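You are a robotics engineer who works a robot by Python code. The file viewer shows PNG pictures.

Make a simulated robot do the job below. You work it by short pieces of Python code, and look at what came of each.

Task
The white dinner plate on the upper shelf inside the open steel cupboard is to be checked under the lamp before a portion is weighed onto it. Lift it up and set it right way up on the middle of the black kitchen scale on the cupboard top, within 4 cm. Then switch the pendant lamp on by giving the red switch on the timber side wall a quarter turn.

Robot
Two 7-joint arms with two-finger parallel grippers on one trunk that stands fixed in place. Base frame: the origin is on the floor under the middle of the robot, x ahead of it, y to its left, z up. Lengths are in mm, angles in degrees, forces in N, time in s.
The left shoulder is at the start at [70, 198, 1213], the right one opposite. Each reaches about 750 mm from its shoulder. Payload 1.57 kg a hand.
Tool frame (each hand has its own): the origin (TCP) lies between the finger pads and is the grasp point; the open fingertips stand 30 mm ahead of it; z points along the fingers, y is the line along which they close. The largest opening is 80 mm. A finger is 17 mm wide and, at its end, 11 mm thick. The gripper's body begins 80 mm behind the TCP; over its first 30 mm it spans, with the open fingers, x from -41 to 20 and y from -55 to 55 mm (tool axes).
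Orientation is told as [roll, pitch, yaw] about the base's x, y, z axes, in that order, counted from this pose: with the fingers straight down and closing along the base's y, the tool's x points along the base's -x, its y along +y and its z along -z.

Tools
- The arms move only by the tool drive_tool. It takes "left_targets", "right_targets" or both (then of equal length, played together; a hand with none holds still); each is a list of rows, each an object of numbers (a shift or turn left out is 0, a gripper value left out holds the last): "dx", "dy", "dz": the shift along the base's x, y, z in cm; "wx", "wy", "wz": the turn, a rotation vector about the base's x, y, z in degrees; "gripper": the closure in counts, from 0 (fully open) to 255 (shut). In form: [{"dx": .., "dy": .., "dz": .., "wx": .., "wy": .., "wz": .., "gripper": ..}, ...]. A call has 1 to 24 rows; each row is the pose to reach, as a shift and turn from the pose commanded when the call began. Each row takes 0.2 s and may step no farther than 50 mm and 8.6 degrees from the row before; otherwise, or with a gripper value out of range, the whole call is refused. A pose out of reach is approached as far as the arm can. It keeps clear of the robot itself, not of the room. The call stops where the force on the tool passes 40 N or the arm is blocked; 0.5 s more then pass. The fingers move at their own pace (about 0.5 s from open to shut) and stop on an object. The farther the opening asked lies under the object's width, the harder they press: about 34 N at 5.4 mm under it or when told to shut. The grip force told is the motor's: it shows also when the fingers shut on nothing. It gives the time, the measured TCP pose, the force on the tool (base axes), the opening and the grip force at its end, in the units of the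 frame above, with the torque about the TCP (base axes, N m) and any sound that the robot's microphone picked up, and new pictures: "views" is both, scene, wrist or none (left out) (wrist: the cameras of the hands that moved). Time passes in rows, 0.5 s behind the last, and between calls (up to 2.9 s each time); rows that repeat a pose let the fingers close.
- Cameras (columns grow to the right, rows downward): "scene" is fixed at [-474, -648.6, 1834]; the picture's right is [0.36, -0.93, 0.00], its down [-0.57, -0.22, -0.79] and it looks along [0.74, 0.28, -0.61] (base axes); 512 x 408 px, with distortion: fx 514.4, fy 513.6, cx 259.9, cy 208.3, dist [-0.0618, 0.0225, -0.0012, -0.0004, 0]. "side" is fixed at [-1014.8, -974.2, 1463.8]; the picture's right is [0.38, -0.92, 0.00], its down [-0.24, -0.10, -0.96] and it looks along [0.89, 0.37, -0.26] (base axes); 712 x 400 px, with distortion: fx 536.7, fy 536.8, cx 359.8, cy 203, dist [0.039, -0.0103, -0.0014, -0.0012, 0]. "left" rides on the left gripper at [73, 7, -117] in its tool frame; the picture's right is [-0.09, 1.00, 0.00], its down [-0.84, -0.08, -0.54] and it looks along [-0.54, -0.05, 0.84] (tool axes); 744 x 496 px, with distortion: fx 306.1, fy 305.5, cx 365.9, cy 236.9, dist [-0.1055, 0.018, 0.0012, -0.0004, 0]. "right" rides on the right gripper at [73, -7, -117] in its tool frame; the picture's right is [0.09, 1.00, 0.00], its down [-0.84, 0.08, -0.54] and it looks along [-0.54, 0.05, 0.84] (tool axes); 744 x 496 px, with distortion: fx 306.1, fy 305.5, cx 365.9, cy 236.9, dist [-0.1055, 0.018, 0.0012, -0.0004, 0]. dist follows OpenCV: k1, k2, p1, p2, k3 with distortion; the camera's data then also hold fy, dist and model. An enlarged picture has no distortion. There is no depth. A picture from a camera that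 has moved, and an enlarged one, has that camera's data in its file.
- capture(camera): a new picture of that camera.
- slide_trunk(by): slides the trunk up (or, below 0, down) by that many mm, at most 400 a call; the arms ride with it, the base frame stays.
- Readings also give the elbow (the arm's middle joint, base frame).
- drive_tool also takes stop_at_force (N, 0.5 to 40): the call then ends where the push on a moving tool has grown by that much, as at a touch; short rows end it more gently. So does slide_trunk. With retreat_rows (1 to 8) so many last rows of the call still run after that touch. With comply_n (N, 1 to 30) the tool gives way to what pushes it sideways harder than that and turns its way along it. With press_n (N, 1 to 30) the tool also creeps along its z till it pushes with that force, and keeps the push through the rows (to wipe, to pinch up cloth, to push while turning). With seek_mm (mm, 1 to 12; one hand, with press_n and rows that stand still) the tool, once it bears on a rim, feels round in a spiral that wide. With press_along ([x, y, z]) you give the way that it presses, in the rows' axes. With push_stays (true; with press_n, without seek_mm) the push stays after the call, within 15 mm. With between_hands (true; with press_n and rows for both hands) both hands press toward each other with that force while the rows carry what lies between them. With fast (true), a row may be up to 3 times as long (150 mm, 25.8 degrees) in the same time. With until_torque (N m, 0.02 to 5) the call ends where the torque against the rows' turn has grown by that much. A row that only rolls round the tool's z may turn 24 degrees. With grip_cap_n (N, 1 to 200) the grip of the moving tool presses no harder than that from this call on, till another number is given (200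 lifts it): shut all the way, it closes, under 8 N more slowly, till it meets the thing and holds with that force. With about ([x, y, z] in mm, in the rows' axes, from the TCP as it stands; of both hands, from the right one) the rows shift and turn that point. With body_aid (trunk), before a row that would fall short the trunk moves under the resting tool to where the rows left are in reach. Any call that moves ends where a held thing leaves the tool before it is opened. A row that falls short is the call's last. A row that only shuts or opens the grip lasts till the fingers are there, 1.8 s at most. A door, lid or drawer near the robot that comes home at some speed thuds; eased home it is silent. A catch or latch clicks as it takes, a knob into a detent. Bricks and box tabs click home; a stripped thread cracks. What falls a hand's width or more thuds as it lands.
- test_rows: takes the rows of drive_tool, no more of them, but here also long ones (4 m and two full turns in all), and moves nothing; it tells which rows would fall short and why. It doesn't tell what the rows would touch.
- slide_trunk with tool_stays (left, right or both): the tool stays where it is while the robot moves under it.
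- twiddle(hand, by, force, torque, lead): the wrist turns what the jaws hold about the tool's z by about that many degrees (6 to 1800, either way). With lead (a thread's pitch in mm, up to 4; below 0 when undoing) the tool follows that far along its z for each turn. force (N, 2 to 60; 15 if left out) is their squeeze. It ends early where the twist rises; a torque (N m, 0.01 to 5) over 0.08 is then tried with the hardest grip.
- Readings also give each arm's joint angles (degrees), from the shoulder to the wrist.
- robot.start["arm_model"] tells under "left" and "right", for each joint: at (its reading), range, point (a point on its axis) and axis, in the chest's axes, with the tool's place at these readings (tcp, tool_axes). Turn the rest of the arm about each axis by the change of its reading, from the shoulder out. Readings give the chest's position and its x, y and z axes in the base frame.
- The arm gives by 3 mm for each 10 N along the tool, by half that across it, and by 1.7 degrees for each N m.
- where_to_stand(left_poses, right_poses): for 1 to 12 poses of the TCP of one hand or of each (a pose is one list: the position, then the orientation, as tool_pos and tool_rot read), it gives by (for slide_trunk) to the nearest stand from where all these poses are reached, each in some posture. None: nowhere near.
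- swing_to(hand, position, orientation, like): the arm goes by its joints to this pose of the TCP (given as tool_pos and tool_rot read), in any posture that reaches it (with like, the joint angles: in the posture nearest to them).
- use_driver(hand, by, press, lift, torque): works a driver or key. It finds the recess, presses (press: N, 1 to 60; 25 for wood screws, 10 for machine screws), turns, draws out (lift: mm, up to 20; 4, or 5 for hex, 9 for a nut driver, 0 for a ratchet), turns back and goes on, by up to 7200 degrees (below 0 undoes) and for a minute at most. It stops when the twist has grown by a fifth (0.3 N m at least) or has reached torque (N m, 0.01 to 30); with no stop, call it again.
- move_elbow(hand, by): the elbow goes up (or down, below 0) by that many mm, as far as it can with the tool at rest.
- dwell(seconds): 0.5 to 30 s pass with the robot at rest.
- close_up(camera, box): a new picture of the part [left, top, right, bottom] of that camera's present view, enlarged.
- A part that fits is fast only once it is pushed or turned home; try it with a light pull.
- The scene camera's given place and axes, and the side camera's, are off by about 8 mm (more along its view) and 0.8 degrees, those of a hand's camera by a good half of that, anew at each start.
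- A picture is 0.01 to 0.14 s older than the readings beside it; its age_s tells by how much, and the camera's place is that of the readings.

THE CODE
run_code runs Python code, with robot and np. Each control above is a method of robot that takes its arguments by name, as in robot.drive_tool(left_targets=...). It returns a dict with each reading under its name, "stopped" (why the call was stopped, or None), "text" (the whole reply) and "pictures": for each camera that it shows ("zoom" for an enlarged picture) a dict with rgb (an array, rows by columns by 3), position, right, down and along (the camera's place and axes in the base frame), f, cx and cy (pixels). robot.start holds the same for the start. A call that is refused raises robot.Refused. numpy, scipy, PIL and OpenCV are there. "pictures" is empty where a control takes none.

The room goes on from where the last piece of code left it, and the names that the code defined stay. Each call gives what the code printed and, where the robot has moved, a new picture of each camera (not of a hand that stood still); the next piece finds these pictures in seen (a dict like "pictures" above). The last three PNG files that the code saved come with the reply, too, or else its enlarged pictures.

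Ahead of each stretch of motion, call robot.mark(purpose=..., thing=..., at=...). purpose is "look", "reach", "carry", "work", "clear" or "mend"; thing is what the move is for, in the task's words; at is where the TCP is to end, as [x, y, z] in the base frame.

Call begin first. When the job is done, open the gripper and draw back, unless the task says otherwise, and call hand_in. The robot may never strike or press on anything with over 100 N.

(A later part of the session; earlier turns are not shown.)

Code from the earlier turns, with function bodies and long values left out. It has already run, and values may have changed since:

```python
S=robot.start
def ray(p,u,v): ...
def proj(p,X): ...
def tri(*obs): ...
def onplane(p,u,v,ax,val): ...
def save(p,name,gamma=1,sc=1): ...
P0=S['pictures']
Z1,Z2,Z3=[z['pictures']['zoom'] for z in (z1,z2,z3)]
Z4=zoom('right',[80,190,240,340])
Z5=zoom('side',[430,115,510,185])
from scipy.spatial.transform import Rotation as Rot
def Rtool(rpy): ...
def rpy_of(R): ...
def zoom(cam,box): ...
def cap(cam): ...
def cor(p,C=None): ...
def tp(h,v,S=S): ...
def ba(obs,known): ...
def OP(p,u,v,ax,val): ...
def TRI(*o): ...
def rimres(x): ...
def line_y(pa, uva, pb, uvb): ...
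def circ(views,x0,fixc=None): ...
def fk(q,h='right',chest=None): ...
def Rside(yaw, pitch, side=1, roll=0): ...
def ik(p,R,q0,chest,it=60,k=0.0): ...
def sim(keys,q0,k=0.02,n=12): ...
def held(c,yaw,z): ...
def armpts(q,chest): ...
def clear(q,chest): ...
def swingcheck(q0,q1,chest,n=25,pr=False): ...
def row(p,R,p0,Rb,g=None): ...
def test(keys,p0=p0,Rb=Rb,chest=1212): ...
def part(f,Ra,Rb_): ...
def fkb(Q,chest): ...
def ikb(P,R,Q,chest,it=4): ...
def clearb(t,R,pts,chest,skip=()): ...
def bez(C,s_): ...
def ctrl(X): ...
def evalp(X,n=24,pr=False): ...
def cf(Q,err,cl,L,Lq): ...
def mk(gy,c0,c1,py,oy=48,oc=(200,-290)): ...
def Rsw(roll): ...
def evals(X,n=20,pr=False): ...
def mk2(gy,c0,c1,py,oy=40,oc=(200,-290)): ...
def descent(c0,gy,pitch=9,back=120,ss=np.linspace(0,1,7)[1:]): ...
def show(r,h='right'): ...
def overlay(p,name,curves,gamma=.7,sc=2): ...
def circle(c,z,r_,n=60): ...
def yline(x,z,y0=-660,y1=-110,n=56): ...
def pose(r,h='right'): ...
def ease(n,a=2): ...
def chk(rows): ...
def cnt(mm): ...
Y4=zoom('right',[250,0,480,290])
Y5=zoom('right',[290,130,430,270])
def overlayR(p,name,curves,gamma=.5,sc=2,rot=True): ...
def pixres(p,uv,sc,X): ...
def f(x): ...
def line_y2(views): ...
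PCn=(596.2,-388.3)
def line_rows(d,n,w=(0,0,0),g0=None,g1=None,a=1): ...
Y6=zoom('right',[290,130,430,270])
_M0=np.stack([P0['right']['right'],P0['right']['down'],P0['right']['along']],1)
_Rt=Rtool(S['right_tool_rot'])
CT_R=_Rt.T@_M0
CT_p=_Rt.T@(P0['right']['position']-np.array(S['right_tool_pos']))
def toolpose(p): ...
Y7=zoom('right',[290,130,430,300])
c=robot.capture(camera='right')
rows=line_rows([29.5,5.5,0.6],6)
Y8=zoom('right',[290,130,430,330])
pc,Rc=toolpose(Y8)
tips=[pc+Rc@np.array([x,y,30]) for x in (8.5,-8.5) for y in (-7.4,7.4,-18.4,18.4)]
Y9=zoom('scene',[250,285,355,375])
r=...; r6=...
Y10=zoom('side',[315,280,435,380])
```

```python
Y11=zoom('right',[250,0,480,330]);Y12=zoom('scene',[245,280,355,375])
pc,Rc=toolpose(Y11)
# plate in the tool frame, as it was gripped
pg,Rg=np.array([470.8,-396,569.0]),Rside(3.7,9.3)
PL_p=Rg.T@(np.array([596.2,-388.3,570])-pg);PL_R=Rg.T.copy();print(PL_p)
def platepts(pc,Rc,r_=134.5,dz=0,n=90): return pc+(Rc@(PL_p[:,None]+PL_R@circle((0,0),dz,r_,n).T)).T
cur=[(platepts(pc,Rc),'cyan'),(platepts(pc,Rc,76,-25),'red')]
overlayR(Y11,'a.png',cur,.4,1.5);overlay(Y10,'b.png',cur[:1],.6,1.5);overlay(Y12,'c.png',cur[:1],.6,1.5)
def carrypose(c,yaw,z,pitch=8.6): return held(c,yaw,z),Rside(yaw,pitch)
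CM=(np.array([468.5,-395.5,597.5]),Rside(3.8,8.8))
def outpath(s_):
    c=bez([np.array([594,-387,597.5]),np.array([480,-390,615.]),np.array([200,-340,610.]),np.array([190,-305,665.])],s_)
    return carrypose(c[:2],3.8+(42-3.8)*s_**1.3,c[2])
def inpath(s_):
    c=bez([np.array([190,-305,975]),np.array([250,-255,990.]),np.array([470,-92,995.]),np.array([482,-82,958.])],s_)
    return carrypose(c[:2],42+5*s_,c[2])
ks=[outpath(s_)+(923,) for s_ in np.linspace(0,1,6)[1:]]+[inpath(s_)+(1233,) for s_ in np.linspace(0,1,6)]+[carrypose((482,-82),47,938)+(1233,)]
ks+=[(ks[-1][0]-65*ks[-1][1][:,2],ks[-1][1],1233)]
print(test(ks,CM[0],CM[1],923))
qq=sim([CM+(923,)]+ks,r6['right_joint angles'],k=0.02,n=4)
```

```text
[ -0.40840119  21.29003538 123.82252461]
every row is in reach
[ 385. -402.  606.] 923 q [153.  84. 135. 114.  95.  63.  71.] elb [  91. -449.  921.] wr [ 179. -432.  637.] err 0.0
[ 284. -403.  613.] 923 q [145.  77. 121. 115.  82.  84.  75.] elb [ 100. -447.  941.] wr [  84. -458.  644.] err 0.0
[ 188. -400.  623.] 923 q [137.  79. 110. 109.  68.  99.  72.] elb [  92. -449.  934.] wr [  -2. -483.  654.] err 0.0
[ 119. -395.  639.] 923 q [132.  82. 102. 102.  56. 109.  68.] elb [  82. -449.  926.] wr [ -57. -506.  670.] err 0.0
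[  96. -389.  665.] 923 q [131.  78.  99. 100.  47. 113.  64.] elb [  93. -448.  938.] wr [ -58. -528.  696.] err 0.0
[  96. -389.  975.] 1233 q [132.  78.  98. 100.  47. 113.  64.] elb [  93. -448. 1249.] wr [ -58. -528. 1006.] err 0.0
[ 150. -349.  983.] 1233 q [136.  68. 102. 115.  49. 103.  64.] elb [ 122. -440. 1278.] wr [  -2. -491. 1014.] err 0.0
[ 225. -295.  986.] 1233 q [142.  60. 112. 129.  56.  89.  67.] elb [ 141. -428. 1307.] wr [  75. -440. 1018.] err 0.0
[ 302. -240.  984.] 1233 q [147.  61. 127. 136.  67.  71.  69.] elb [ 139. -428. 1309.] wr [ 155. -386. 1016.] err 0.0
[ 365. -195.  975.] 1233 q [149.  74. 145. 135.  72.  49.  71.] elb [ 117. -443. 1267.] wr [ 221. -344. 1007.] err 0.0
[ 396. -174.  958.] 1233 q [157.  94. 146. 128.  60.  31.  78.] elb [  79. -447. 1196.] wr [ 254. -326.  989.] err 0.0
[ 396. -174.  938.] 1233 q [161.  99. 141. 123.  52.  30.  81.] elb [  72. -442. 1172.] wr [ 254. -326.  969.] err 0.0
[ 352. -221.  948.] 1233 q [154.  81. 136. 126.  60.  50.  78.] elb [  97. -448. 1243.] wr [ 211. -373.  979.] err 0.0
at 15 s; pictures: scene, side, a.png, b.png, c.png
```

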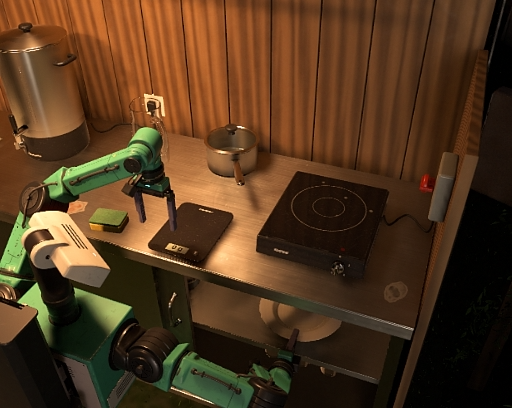

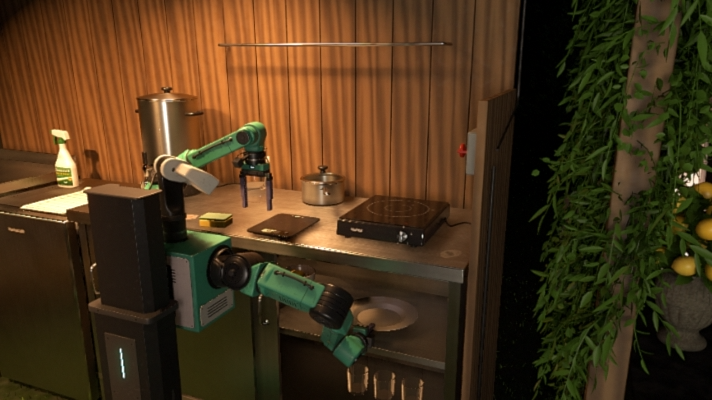

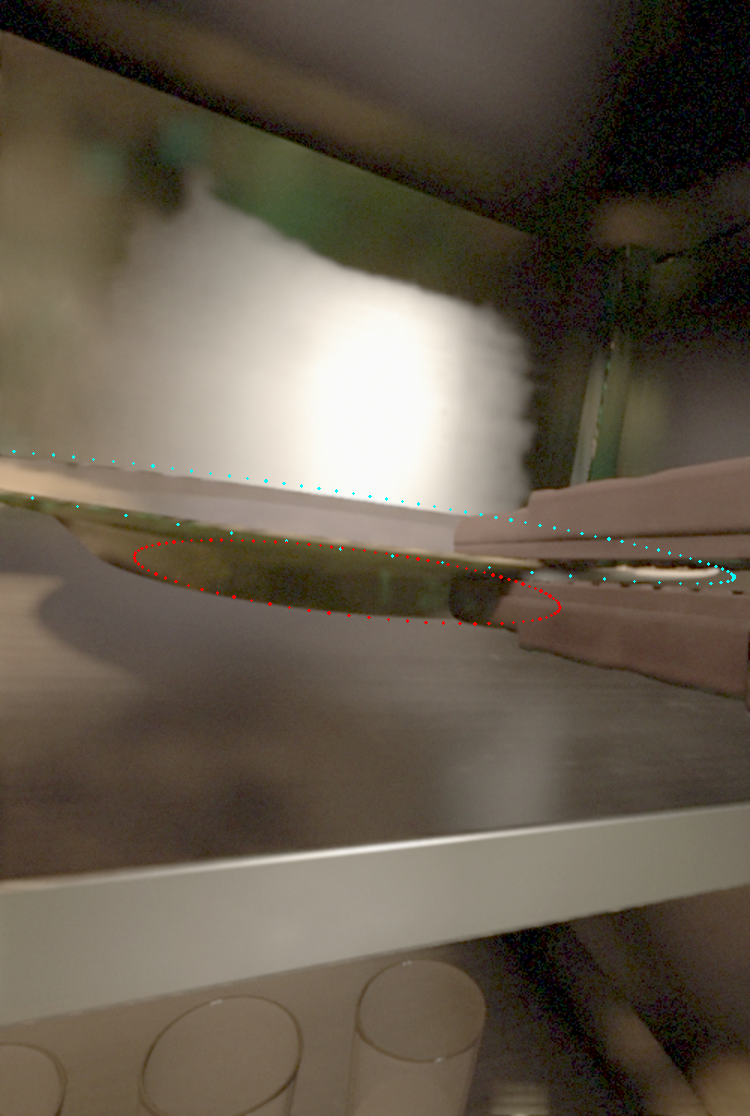

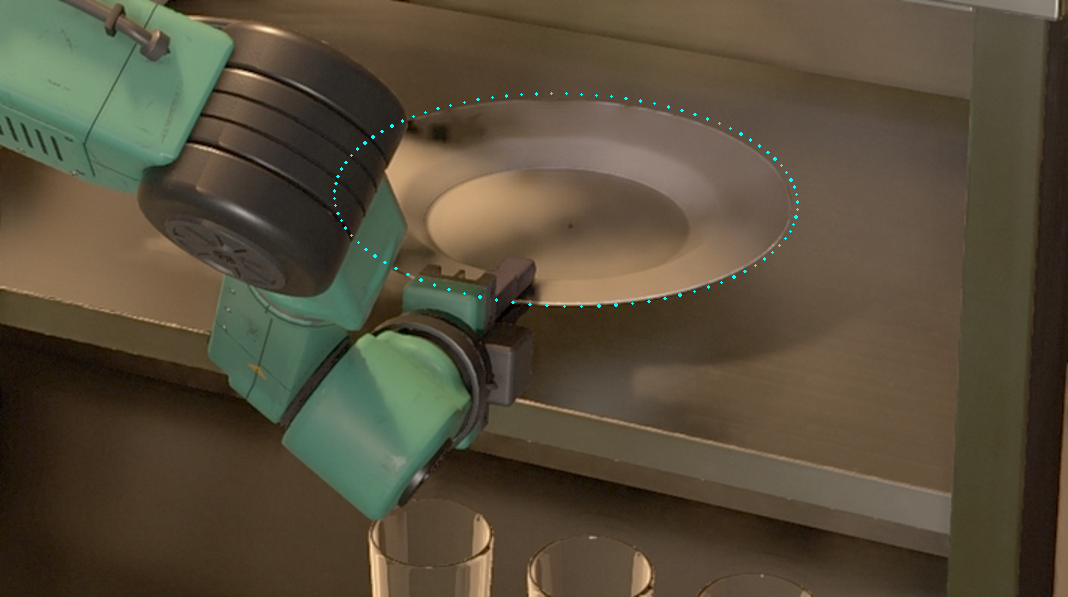

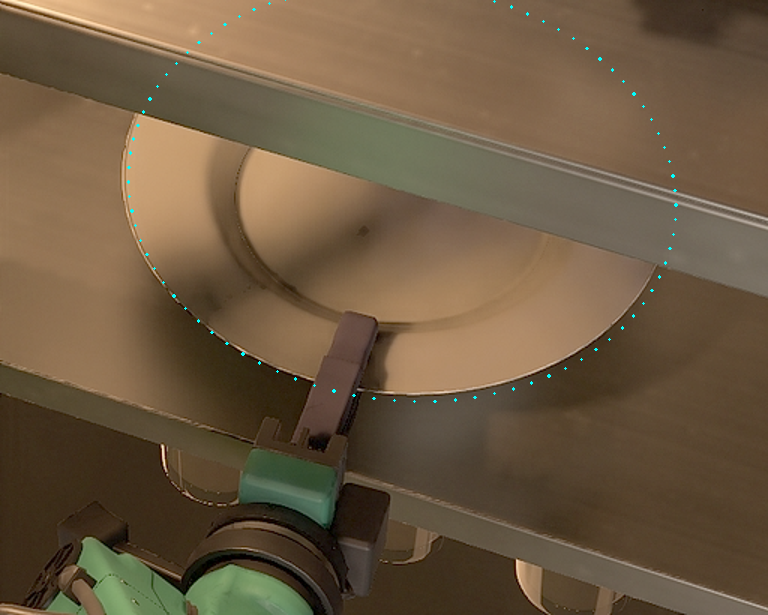

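```python
def outpath(s_):
    c=bez([np.array([594,-387,597.5]),np.array([470,-390,615.]),np.array([290,-340,620.]),np.array([192,-305,662.])],s_)
    return carrypose(c[:2],3.8+(38-3.8)*s_**1.2,c[2],8.8-1.3*min(1,3*s_))
rows=[row(*outpath(s_),*CM) for s_ in ease(18,4)]
print(chk(rows));t=robot.test_rows(right_targets=rows)['text'];print(t)
if t.startswith('every'):
    r=robot.drive_tool(right_targets=rows);show(r);r7=r;CM=outpath(1);print(CM[0],rpy_of(CM[1]))
    Y13=zoom('right',[250,0,480,330]);pc,Rc=toolpose(Y13);cur=[(platepts(pc,Rc),'cyan'),(platepts(pc,Rc,76,-25),'red')]
    overlayR(Y13,'a.png',cur,.5,1.2);print('plate max x',cur[0][0][:,0].max())
    Y14=zoom('side',[200,260,400,400]);overlay(Y14,'b.png',cur[:1],.6,1.5)
```

```text
(np.float64(30.3), np.float64(2.8))
every row is in reach
stopped: None
time_s 19.3
right_tool_pos [92.8, -384.1, 662.6]
right_tool_rot [82.2, -0.4, -52.0]
right_ft_force [0.3, 0.1, -6.3]
right_moment [-0.53, 0.58, 0.01]
right_opening 3.2
right_gripper_force 34.3
right_joint angles [128.0, 78.9, 100.4, 102.6, 49.2, 113.7, 61.2]
right_elbow [89.9, -451.5, 933.7]
chest position [0.7, -1.8, 923.4]
left_tool_pos [388.5, -37.1, 1019.7]
[  92.71064505 -382.57334589  662.        ] [ 8.25000000e+01  1.27222187e-14 -5.20000000e+01]
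plate max x 325.6172398872628
at 19 s; pictures: scene, right, side, a.png, b.png
```

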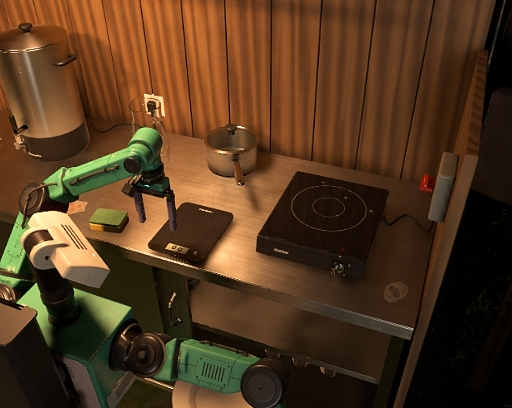

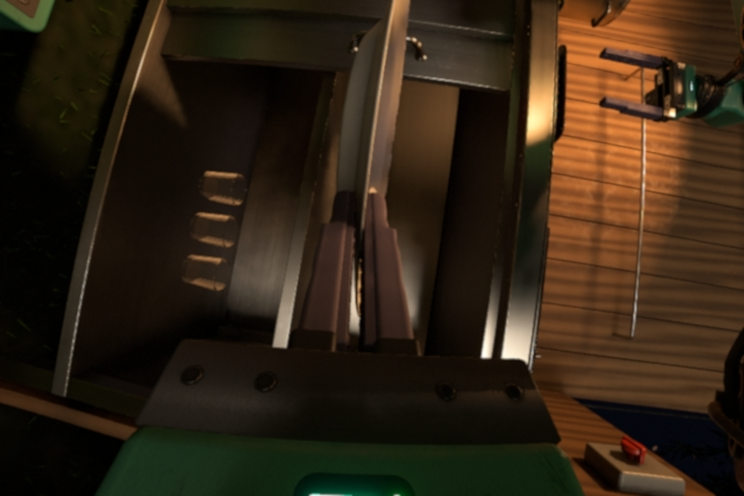

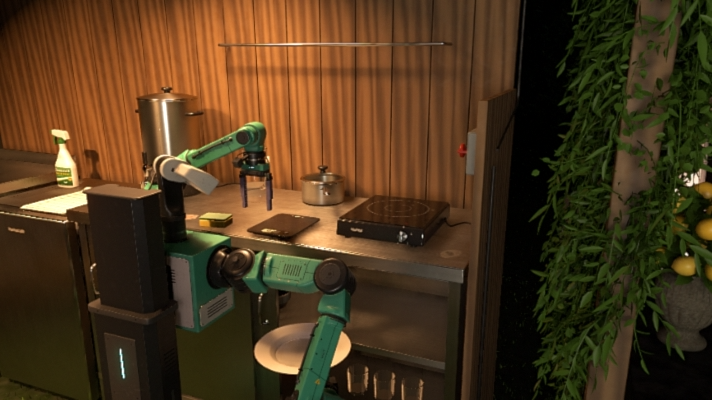

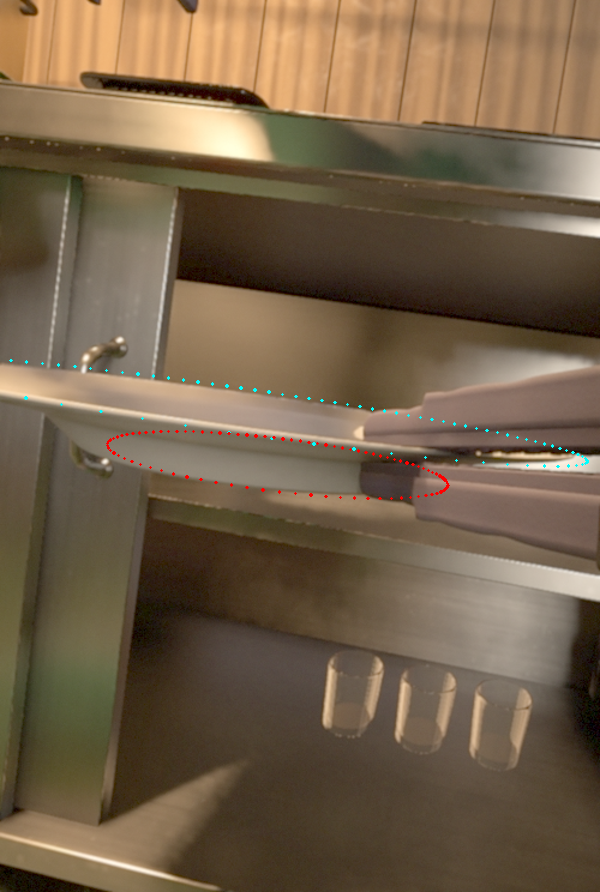

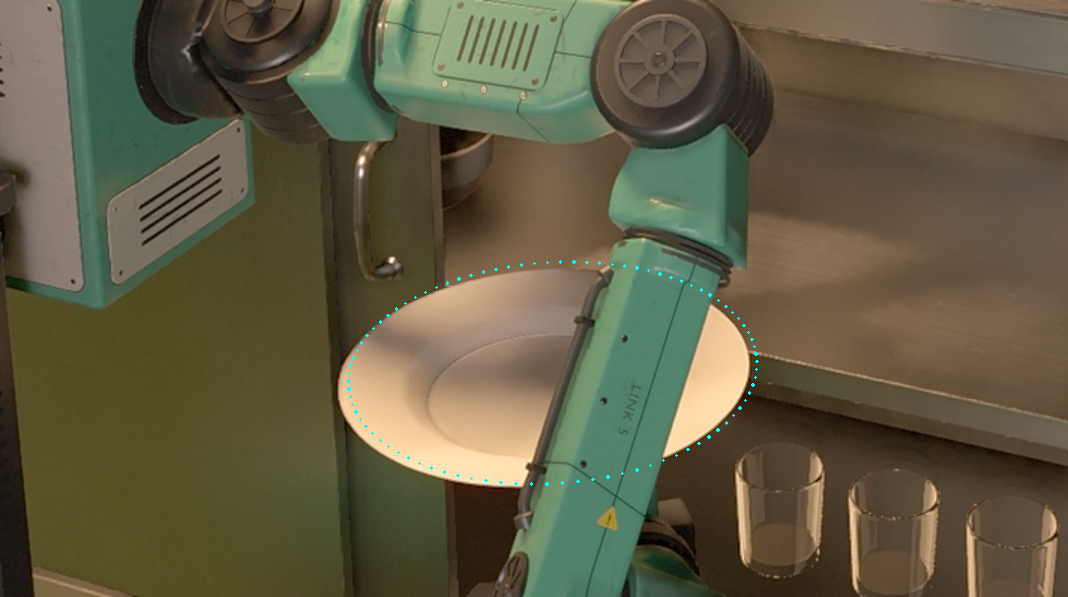

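```python
W1=zoom('right',[585,410,690,495]);overlayR(W1,'a.png',[],.6,1)
r=robot.slide_trunk(by=310);show(r);r8=r
Y15=zoom('right',[250,0,480,330]);pc,Rc=toolpose(Y15);cur=[(platepts(pc,Rc),'cyan'),(platepts(pc,Rc,76,-25),'red')]
overlayR(Y15,'b.png',cur,.6,1.2)
```

```text
stopped: None
time_s 23.6
right_tool_pos [93.5, -383.3, 971.2]
right_tool_rot [82.2, -0.2, -52.0]
right_ft_force [0.1, 0.3, -5.8]
right_moment [-0.49, 0.58, 0.0]
right_opening 3.2
right_gripper_force 34.3
right_joint angles [126.7, 78.6, 101.3, 103.0, 49.3, 113.9, 60.9]
right_elbow [91.2, -450.8, 1243.7]
chest position [1.5, -3.3, 1231.8]
left_tool_pos [390.5, -35.8, 1327.7]
at 24 s; pictures: scene, right, left, side, a.png, b.png
```

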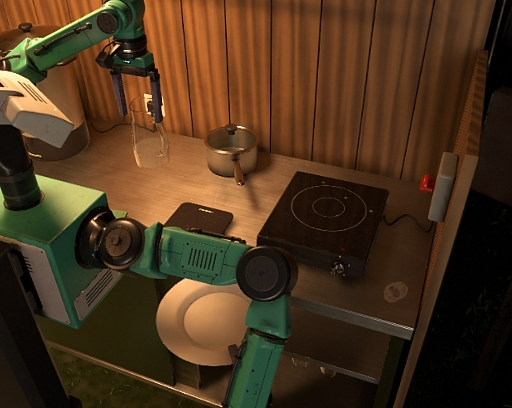

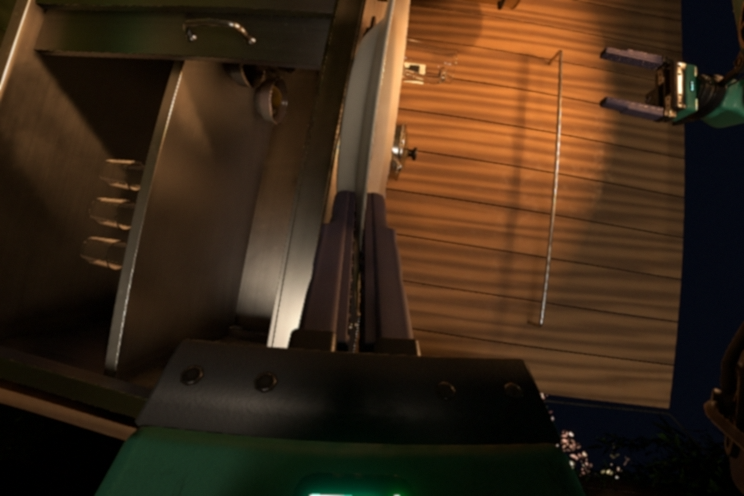

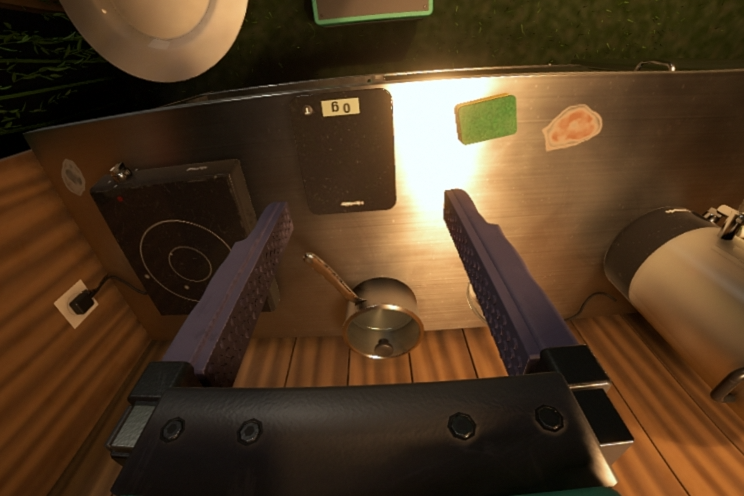

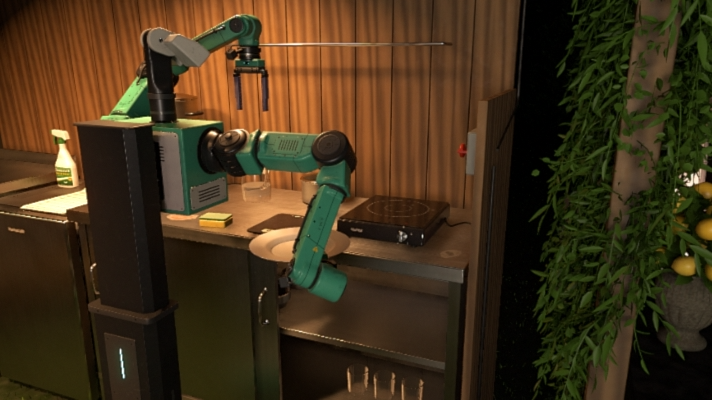

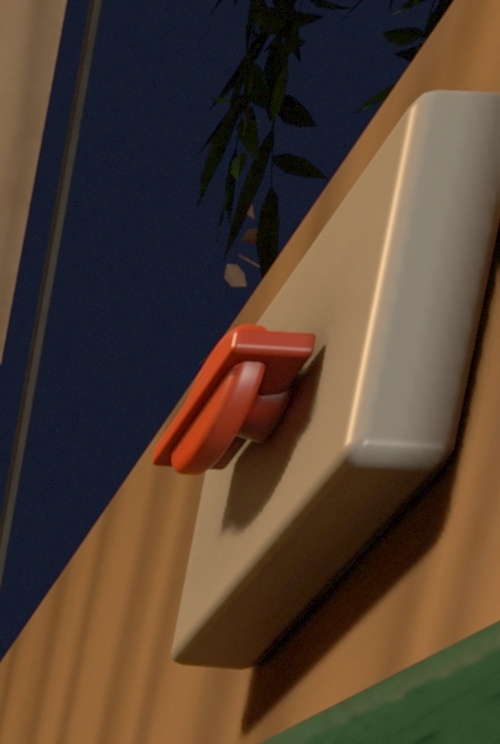

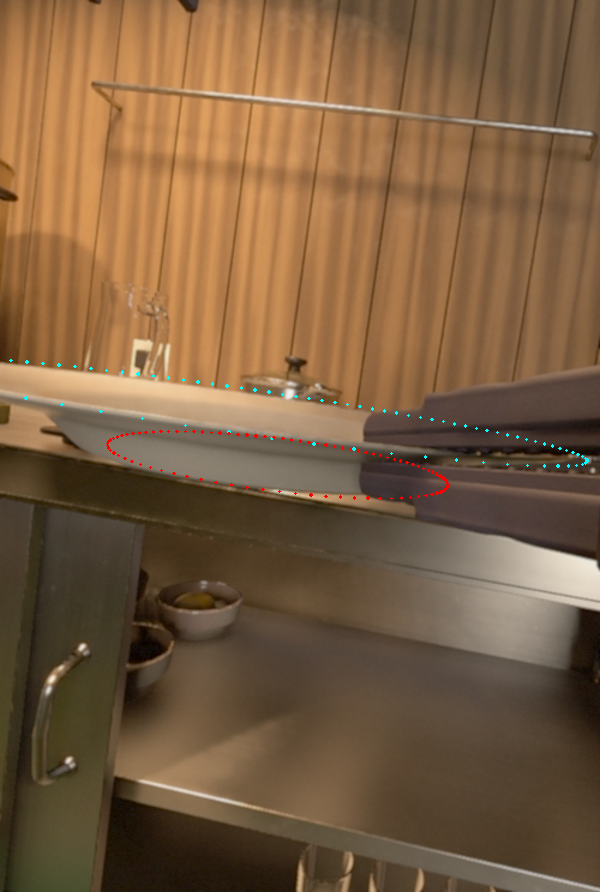

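```python
CM=(CM[0]+[0.7,0,309.5],CM[1])
def inpath(s_):
    c=bez([np.array([192.7,-305,971.5]),np.array([280,-225,992.]),np.array([415,-108,995.]),np.array([483,-83,955.])],s_)
    return carrypose(c[:2],38+10*s_**.8,c[2],7.5)
rows=[row(*inpath(s_),*CM) for s_ in ease(17,4)]
print(chk(rows),min(np.hypot(*(platepts(*inpath(s_))[:,:2]-[474,-276]).T).min() for s_ in np.linspace(0,1,30)))
t=robot.test_rows(right_targets=rows+[row(*carrypose((483,-83),48,936,8),*CM)])['text'];print(t)
if t.startswith('every'):
    r=robot.drive_tool(right_targets=rows);show(r);r9=r;CM=inpath(1);print(CM[0],rpy_of(CM[1]))
    Y16=zoom('right',[250,0,480,330]);pc,Rc=toolpose(Y16);cur=[(platepts(pc,Rc),'cyan'),(platepts(pc,Rc,76,-25),'red')]
    sc_out=np.array([[x,y,917] for x in np.linspace(372,591,23) for y in (-165,2.5)]+[[x,y,917] for y in np.linspace(-165,2.5,18) for x in (372,591)]+[[481.5,-81.3,917]])
    overlayR(Y16,'a.png',cur,.6,1.5)
    Y17=zoom('left',[230,40,470,260]);overlay(Y17,'b.png',cur+[(sc_out,'lime'),(circle((396.6,-136.5),920,9,16),'magenta')],.8,1.5)
    Y18=zoom('side',[220,185,350,265]);overlay(Y18,'c.png',cur[:1],.7,1.5)
```

```text
(np.float64(32.3), np.float64(0.9)) 25.29049508284308
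every row is in reach
stopped: None
time_s 28.3
right_tool_pos [396.7, -176.6, 956.8]
right_tool_rot [82.1, -0.4, -42.0]
right_ft_force [-0.3, 1.1, -6.2]
right_moment [-0.61, 0.46, -0.02]
right_opening 3.2
right_gripper_force 34.0
right_joint angles [163.1, 93.3, 139.2, 126.3, 56.5, 33.0, 80.2]
right_elbow [80.5, -447.1, 1196.6]
chest position [4.7, -1.8, 1232.6]
left_tool_pos [390.7, -35.4, 1327.8]
[ 398.6895436  -176.63624801  955.        ] [ 8.25000000e+01  1.27222187e-14 -4.20000000e+01]
at 28 s; pictures: scene, right, side, a.png, b.png, c.png
```

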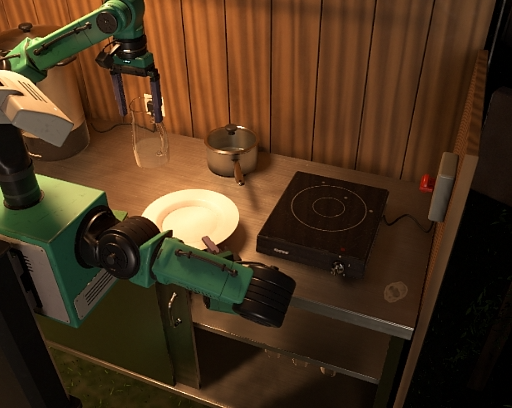

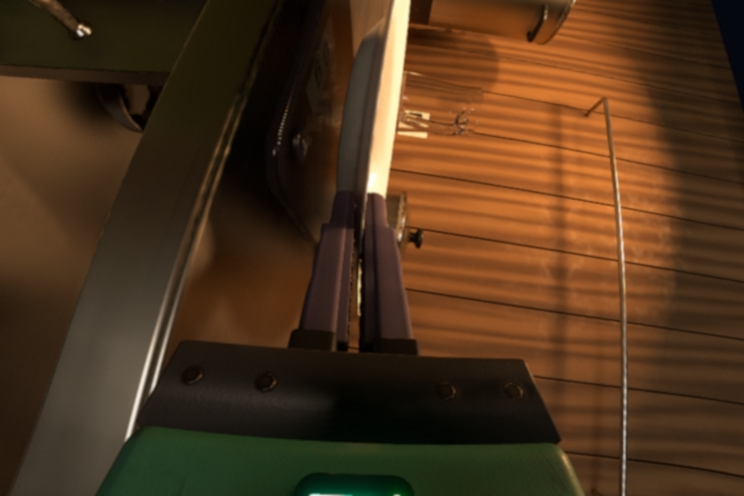

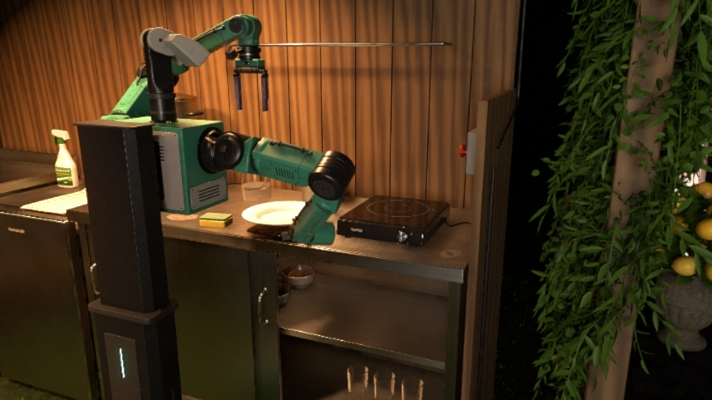

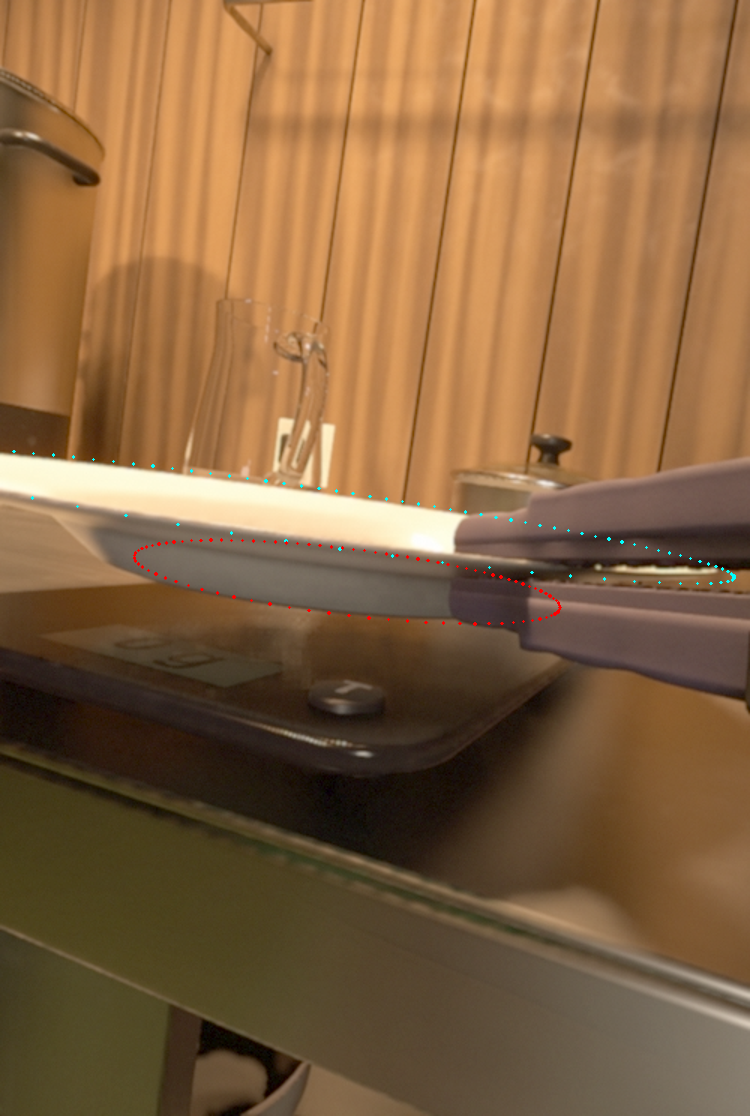

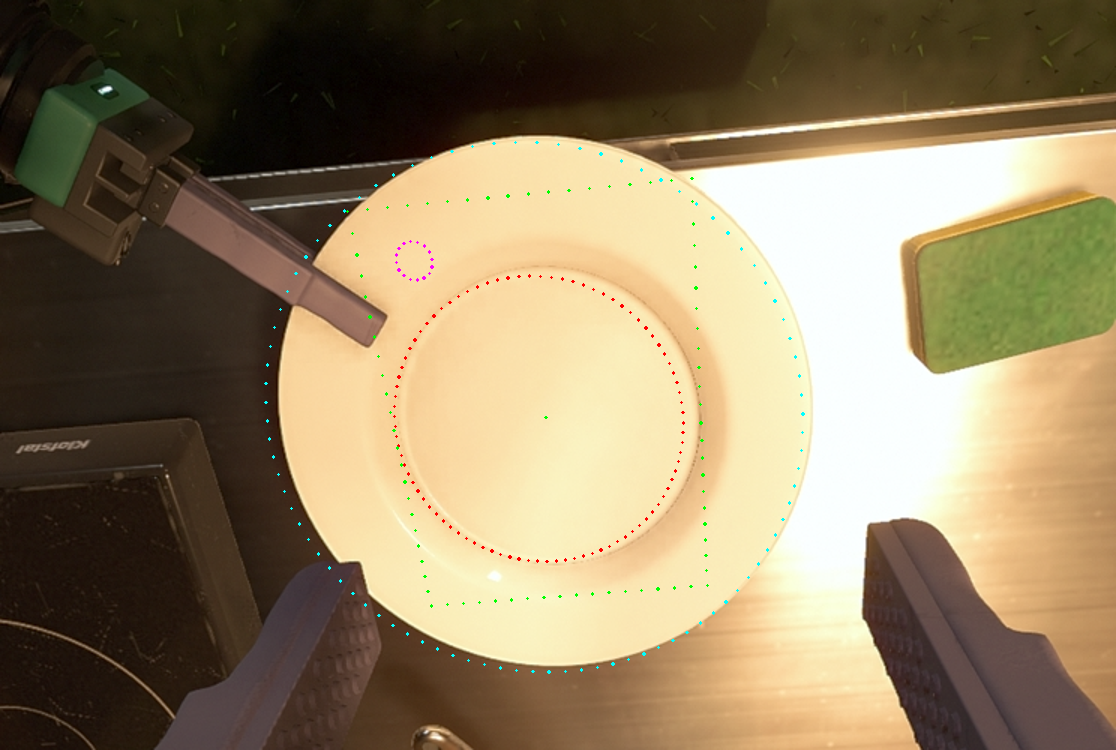

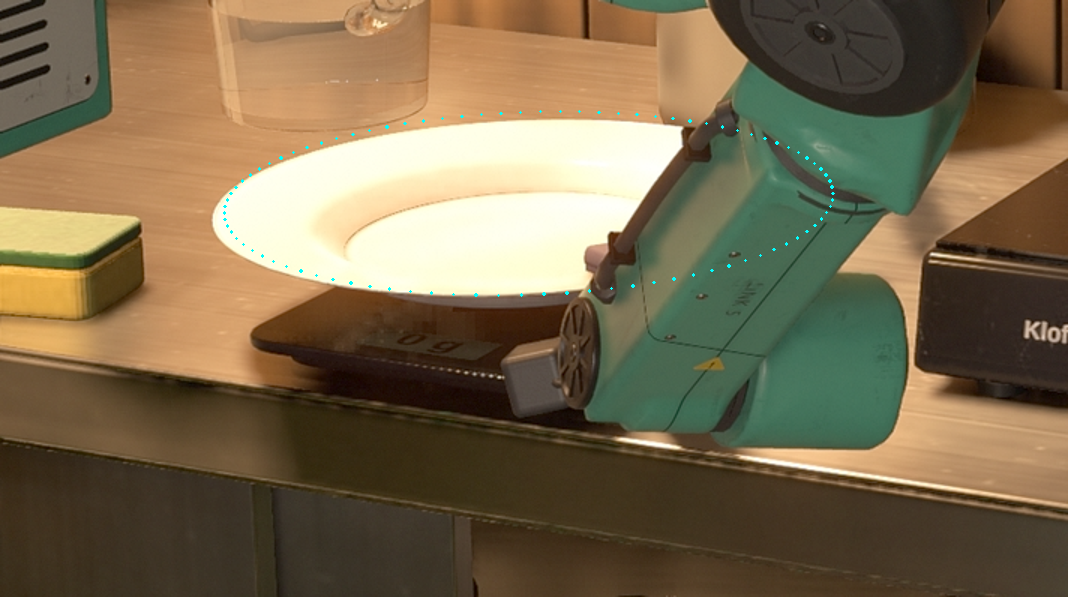

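```python
zs=[-3,-6.5,-9.5,-11.5]+list(np.arange(-12.6,-21,-1.1))
rows=[dict(dx=.2*min(1,-z/9.5),dy=-.35*min(1,-z/9.5),dz=float(z)/10) for z in zs]
r=robot.drive_tool(right_targets=rows,stop_at_force=3.5);show(r);r10=r;print(r['text'][:300])
Y19=zoom('right',[250,0,480,330]);overlayR(Y19,'a.png',[],.5,1.5)
Y20=zoom('side',[220,185,350,265]);overlay(Y20,'c.png',[],.6,1.5)
```

```text
stopped: stopped in row 12 (right hand): the force on the tool changed by as much as was asked; the commanded pose now lies on the row's line, as far along as the tool got
time_s 31.2
right_tool_pos [401.5, -179.9, 939.6]
right_tool_rot [82.6, 0.0, -41.9]
right_ft_force [-0.8, 0.7, -2.5]
right_moment [-0.33, 0.39, 0.01]
right_opening 3.2
right_gripper_force 34.2
right_joint angles [162.1, 99.7, 140.2, 120.3, 47.1, 32.5, 86.7]
right_elbow [71.1, -442.1, 1171.0]
chest position [2.8, -1.2, 1232.6]
left_tool_pos [389.3, -35.3, 1330.2]
time_s: 31.2
left_tool_pos: [389.3, -35.3, 1330.2]
left_tool_rot: [0.1, 0.1, 0.1]
left_ft_force: [0.0, 0.5, 0.6]
left_moment: [-0.02, 0.02, 0.01]
left_opening: 79.9
left_gripper_force: 0.0
left_joint angles: [131.4, 4.9, -78.2, 69.3, 126.9, -115.4, 77.5]
left_elbow: [253.4, 192.5, 1401.8]
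right_tool
at 31 s; pictures: scene, right, side, a.png, c.png
```

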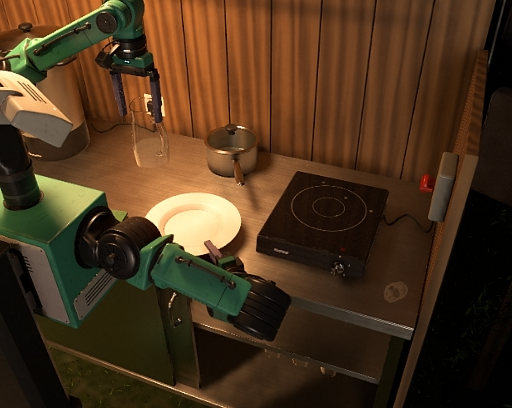

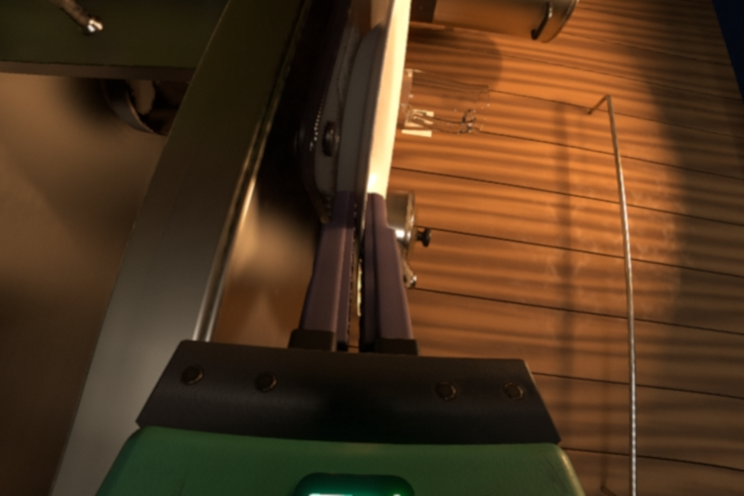

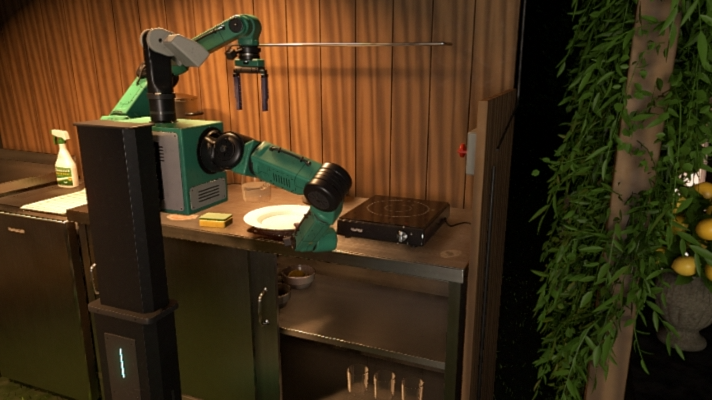

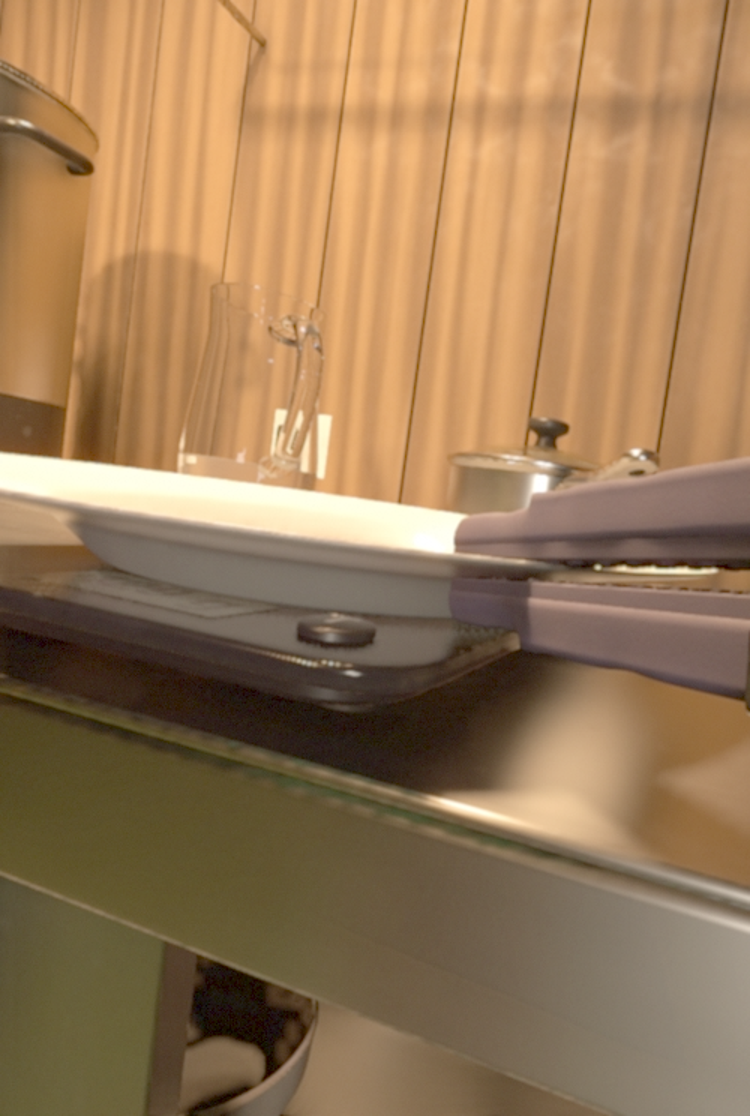

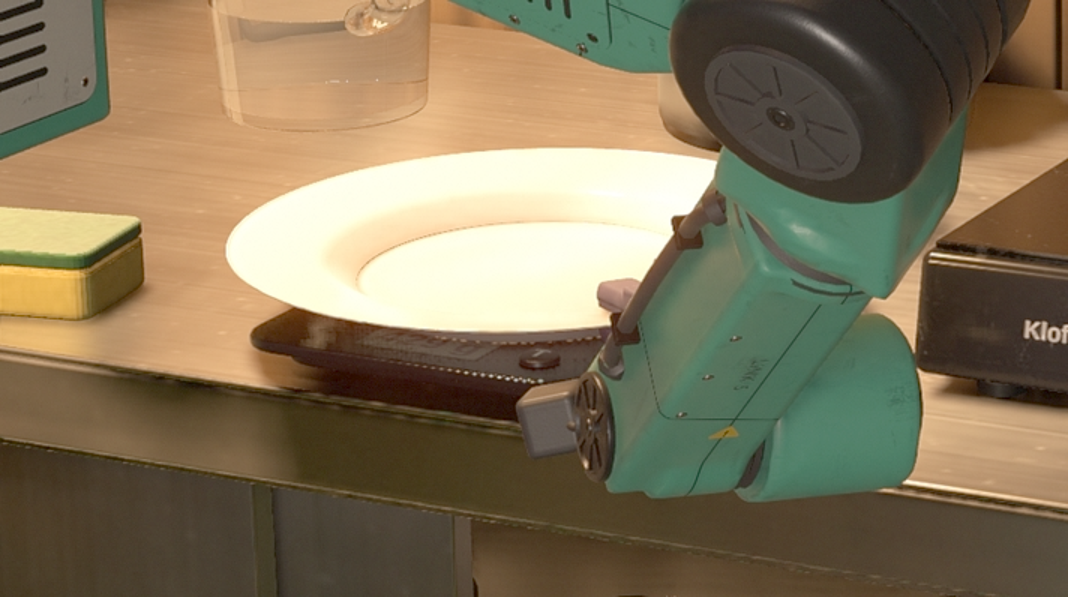

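```python
pc,Rc=pose(r10);d=-62*Rc[:,2]+[0,0,2]
robot.mark(purpose='clear',thing='white dinner plate',at=(pc+d).round().tolist())
g=cnt(13.5)
rows=[dict(dz=.05,gripper=g),dict(dz=.1,gripper=g),dict(dz=.15,gripper=g),dict(dz=.15,gripper=g)]
for q in line_rows(d-[0,0,1.5],7,a=2): q['dz']+=.15;rows.append(q)
t=robot.test_rows(right_targets=rows)['text'];print(t)
if t.startswith('every'):
    r=robot.drive_tool(right_targets=[dict(dz=.1,gripper=g),dict(dz=.15,gripper=g)]);show(r)
    if r['stopped'] is None and r['right_opening']>10:
        r=robot.drive_tool(right_targets=line_rows(d-[0,0,1.5],7,a=2));show(r)
    r11=r
Y21=zoom('right',[250,0,480,330]);overlayR(Y21,'a.png',[],.5,1.2)
Y22=zoom('left',[230,40,470,260]);overlay(Y22,'b.png',[(circle((481.5,-81.3),942,134.5),'cyan'),(sc_out,'lime')],.8,1.2)
```

```text
every row is in reach
stopped: None
time_s 32.6
right_tool_pos [401.4, -179.5, 939.2]
right_tool_rot [82.0, -0.3, -41.9]
right_ft_force [-0.2, 0.2, 1.2]
right_moment [0.06, -0.08, 0.03]
right_opening 13.0
right_gripper_force 0.0
right_joint angles [161.5, 98.8, 140.8, 121.3, 48.4, 32.0, 85.6]
right_elbow [72.6, -443.2, 1173.6]
chest position [2.4, -1.6, 1232.7]
left_tool_pos [389.0, -35.6, 1330.3]
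stopped: None
time_s 34.3
right_tool_pos [359.3, -227.0, 949.6]
right_tool_rot [82.0, 0.0, -41.9]
right_ft_force [0.1, -0.6, 0.1]
right_moment [0.01, -0.02, 0.02]
right_opening 13.1
right_gripper_force 0.1
right_joint angles [155.0, 81.0, 135.5, 124.0, 56.9, 51.1, 81.2]
right_elbow [97.0, -446.4, 1240.0]
chest position [2.9, -2.0, 1231.6]
left_tool_pos [389.1, -35.6, 1330.3]
at 34 s; pictures: scene, right, side, a.png, b.png
```

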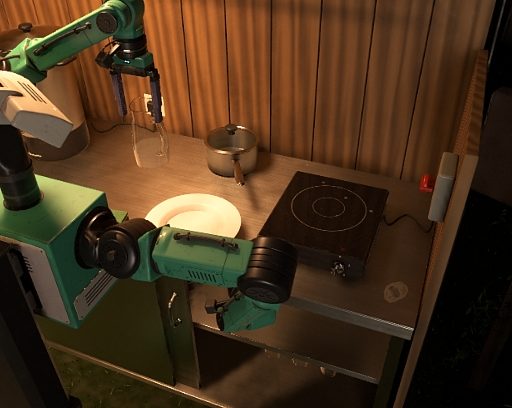

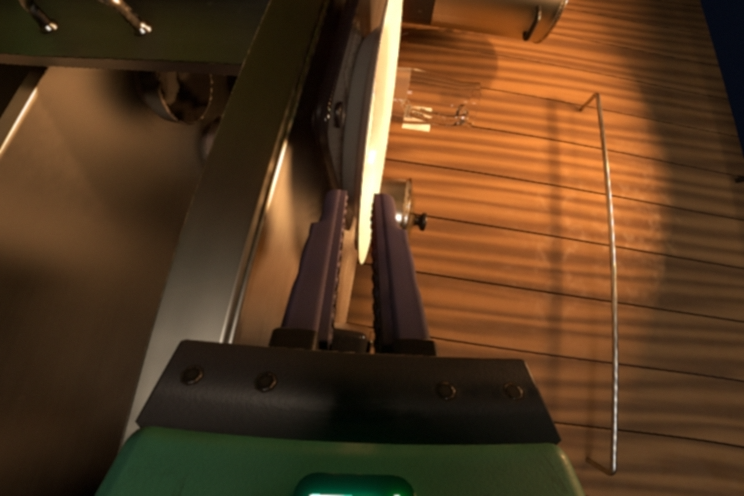

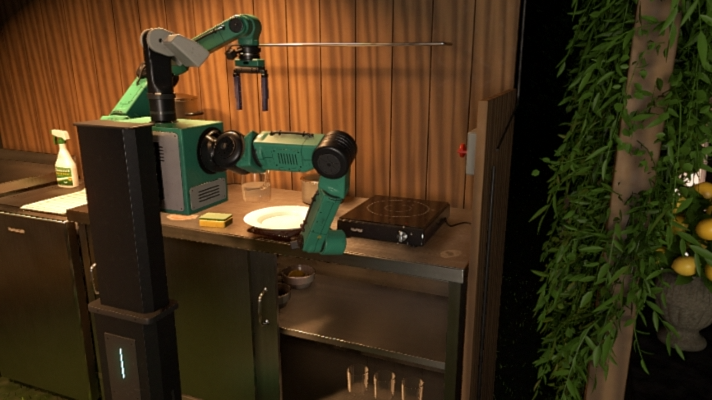

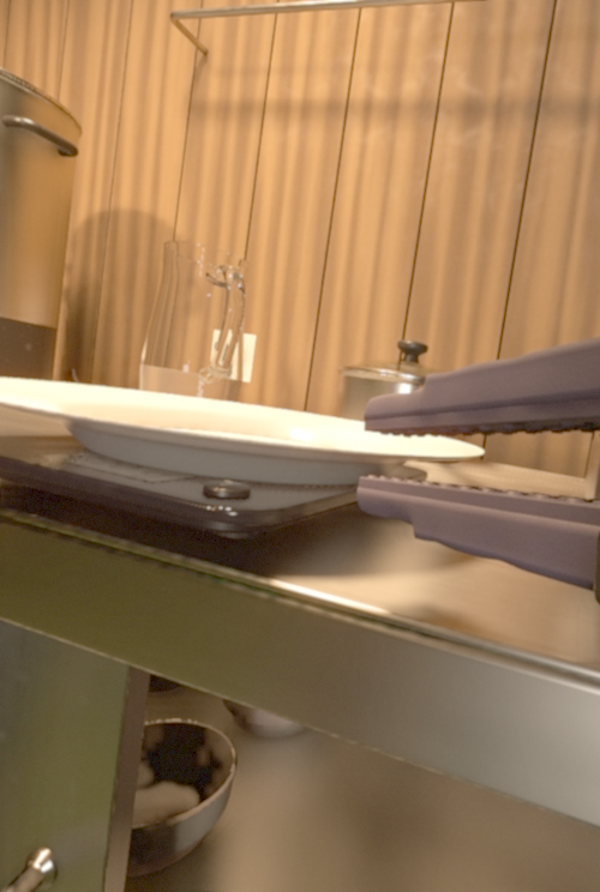

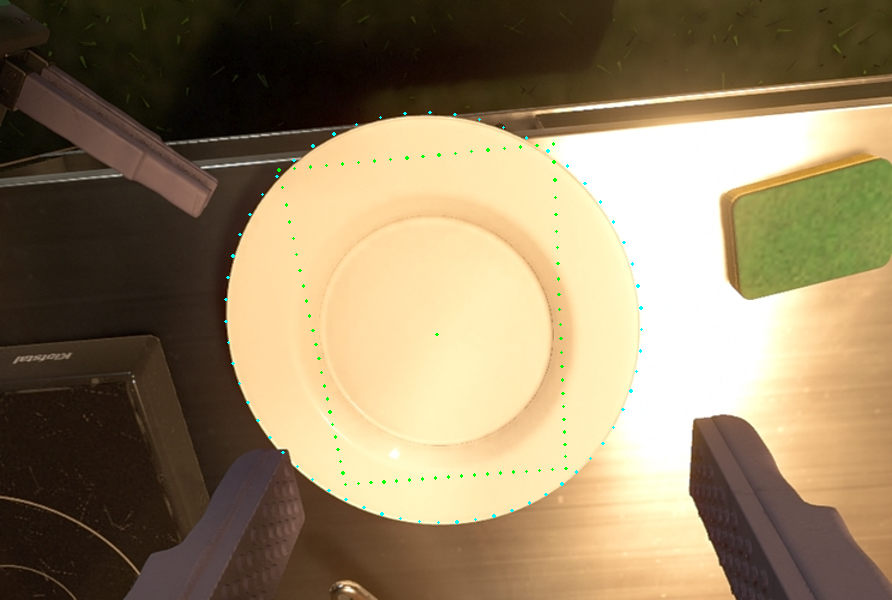

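```python
w=lambda X,Y:(W1,743-Y,X)
print('near top',TRI((Z3,197,213),(Z4,453,226),(Z5,287,201),w(236,331)))
print('near bot',TRI((Z3,196,222),(Z5,286,213),w(232,350)))
print('leg',TRI((Z3,244,221),(Z4,383,223),w(315,334)))
print('far top',TRI((Z3,208,171),(Z4,477,316)),OP(Z4,477,316,1,-651),OP(Z3,208,171,2,1203),'far bot',OP(*w(154,463),2,1196))
print('disc',OP(Z5,314,162,0,511),OP(Z5,311,241,0,511),OP(Z5,298,185,0,505),OP(Z5,331,185,0,500))
print('box',TRI((Z3,275,168),(Z4,243,260),(Z5,348,103),w(420,100)),TRI((Z3,230,330),(Z4,432,95),(Z5,334,334),w(350,455)),OP(Z3,286,85,2,1257),OP(*w(174,658),2,1143))
save(Z3,'a.png',.6,2.5);save(Z4,'b.png',.7,2)
```

```text
near top (array([ 486.7, -650.9, 1202.1]), [1.0, 0.6, 1.0, 0.8])
near bot (array([ 487.2, -651.1, 1196.1]), [0.7, 0.6, 0.6])
leg (array([ 486.7, -677.1, 1202.7]), [1.1, 0.2, 1.1])
far top (array([ 531.6, -650.5, 1203.9]), [0.5, 0.5]) [ 532.3 -651.  1203.9] [ 532.1 -650.3 1203. ] far bot [ 532.6 -652.4 1196. ]
disc [ 511.  -659.  1219.3] [ 511.  -659.7 1179.1] [ 505.  -652.8 1208.2] [ 500.  -670.4 1210.1]
box (array([ 463.1, -684.2, 1256.1]), [0.6, 0.8, 0.7, 0.6]) (array([ 463.2, -683.8, 1142.3]), [1.1, 1.0, 0.6, 1.1]) [ 554.3 -681.7 1257. ] [ 557.5 -685.3 1143. ]
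at 34 s; pictures: a.png, b.png
```

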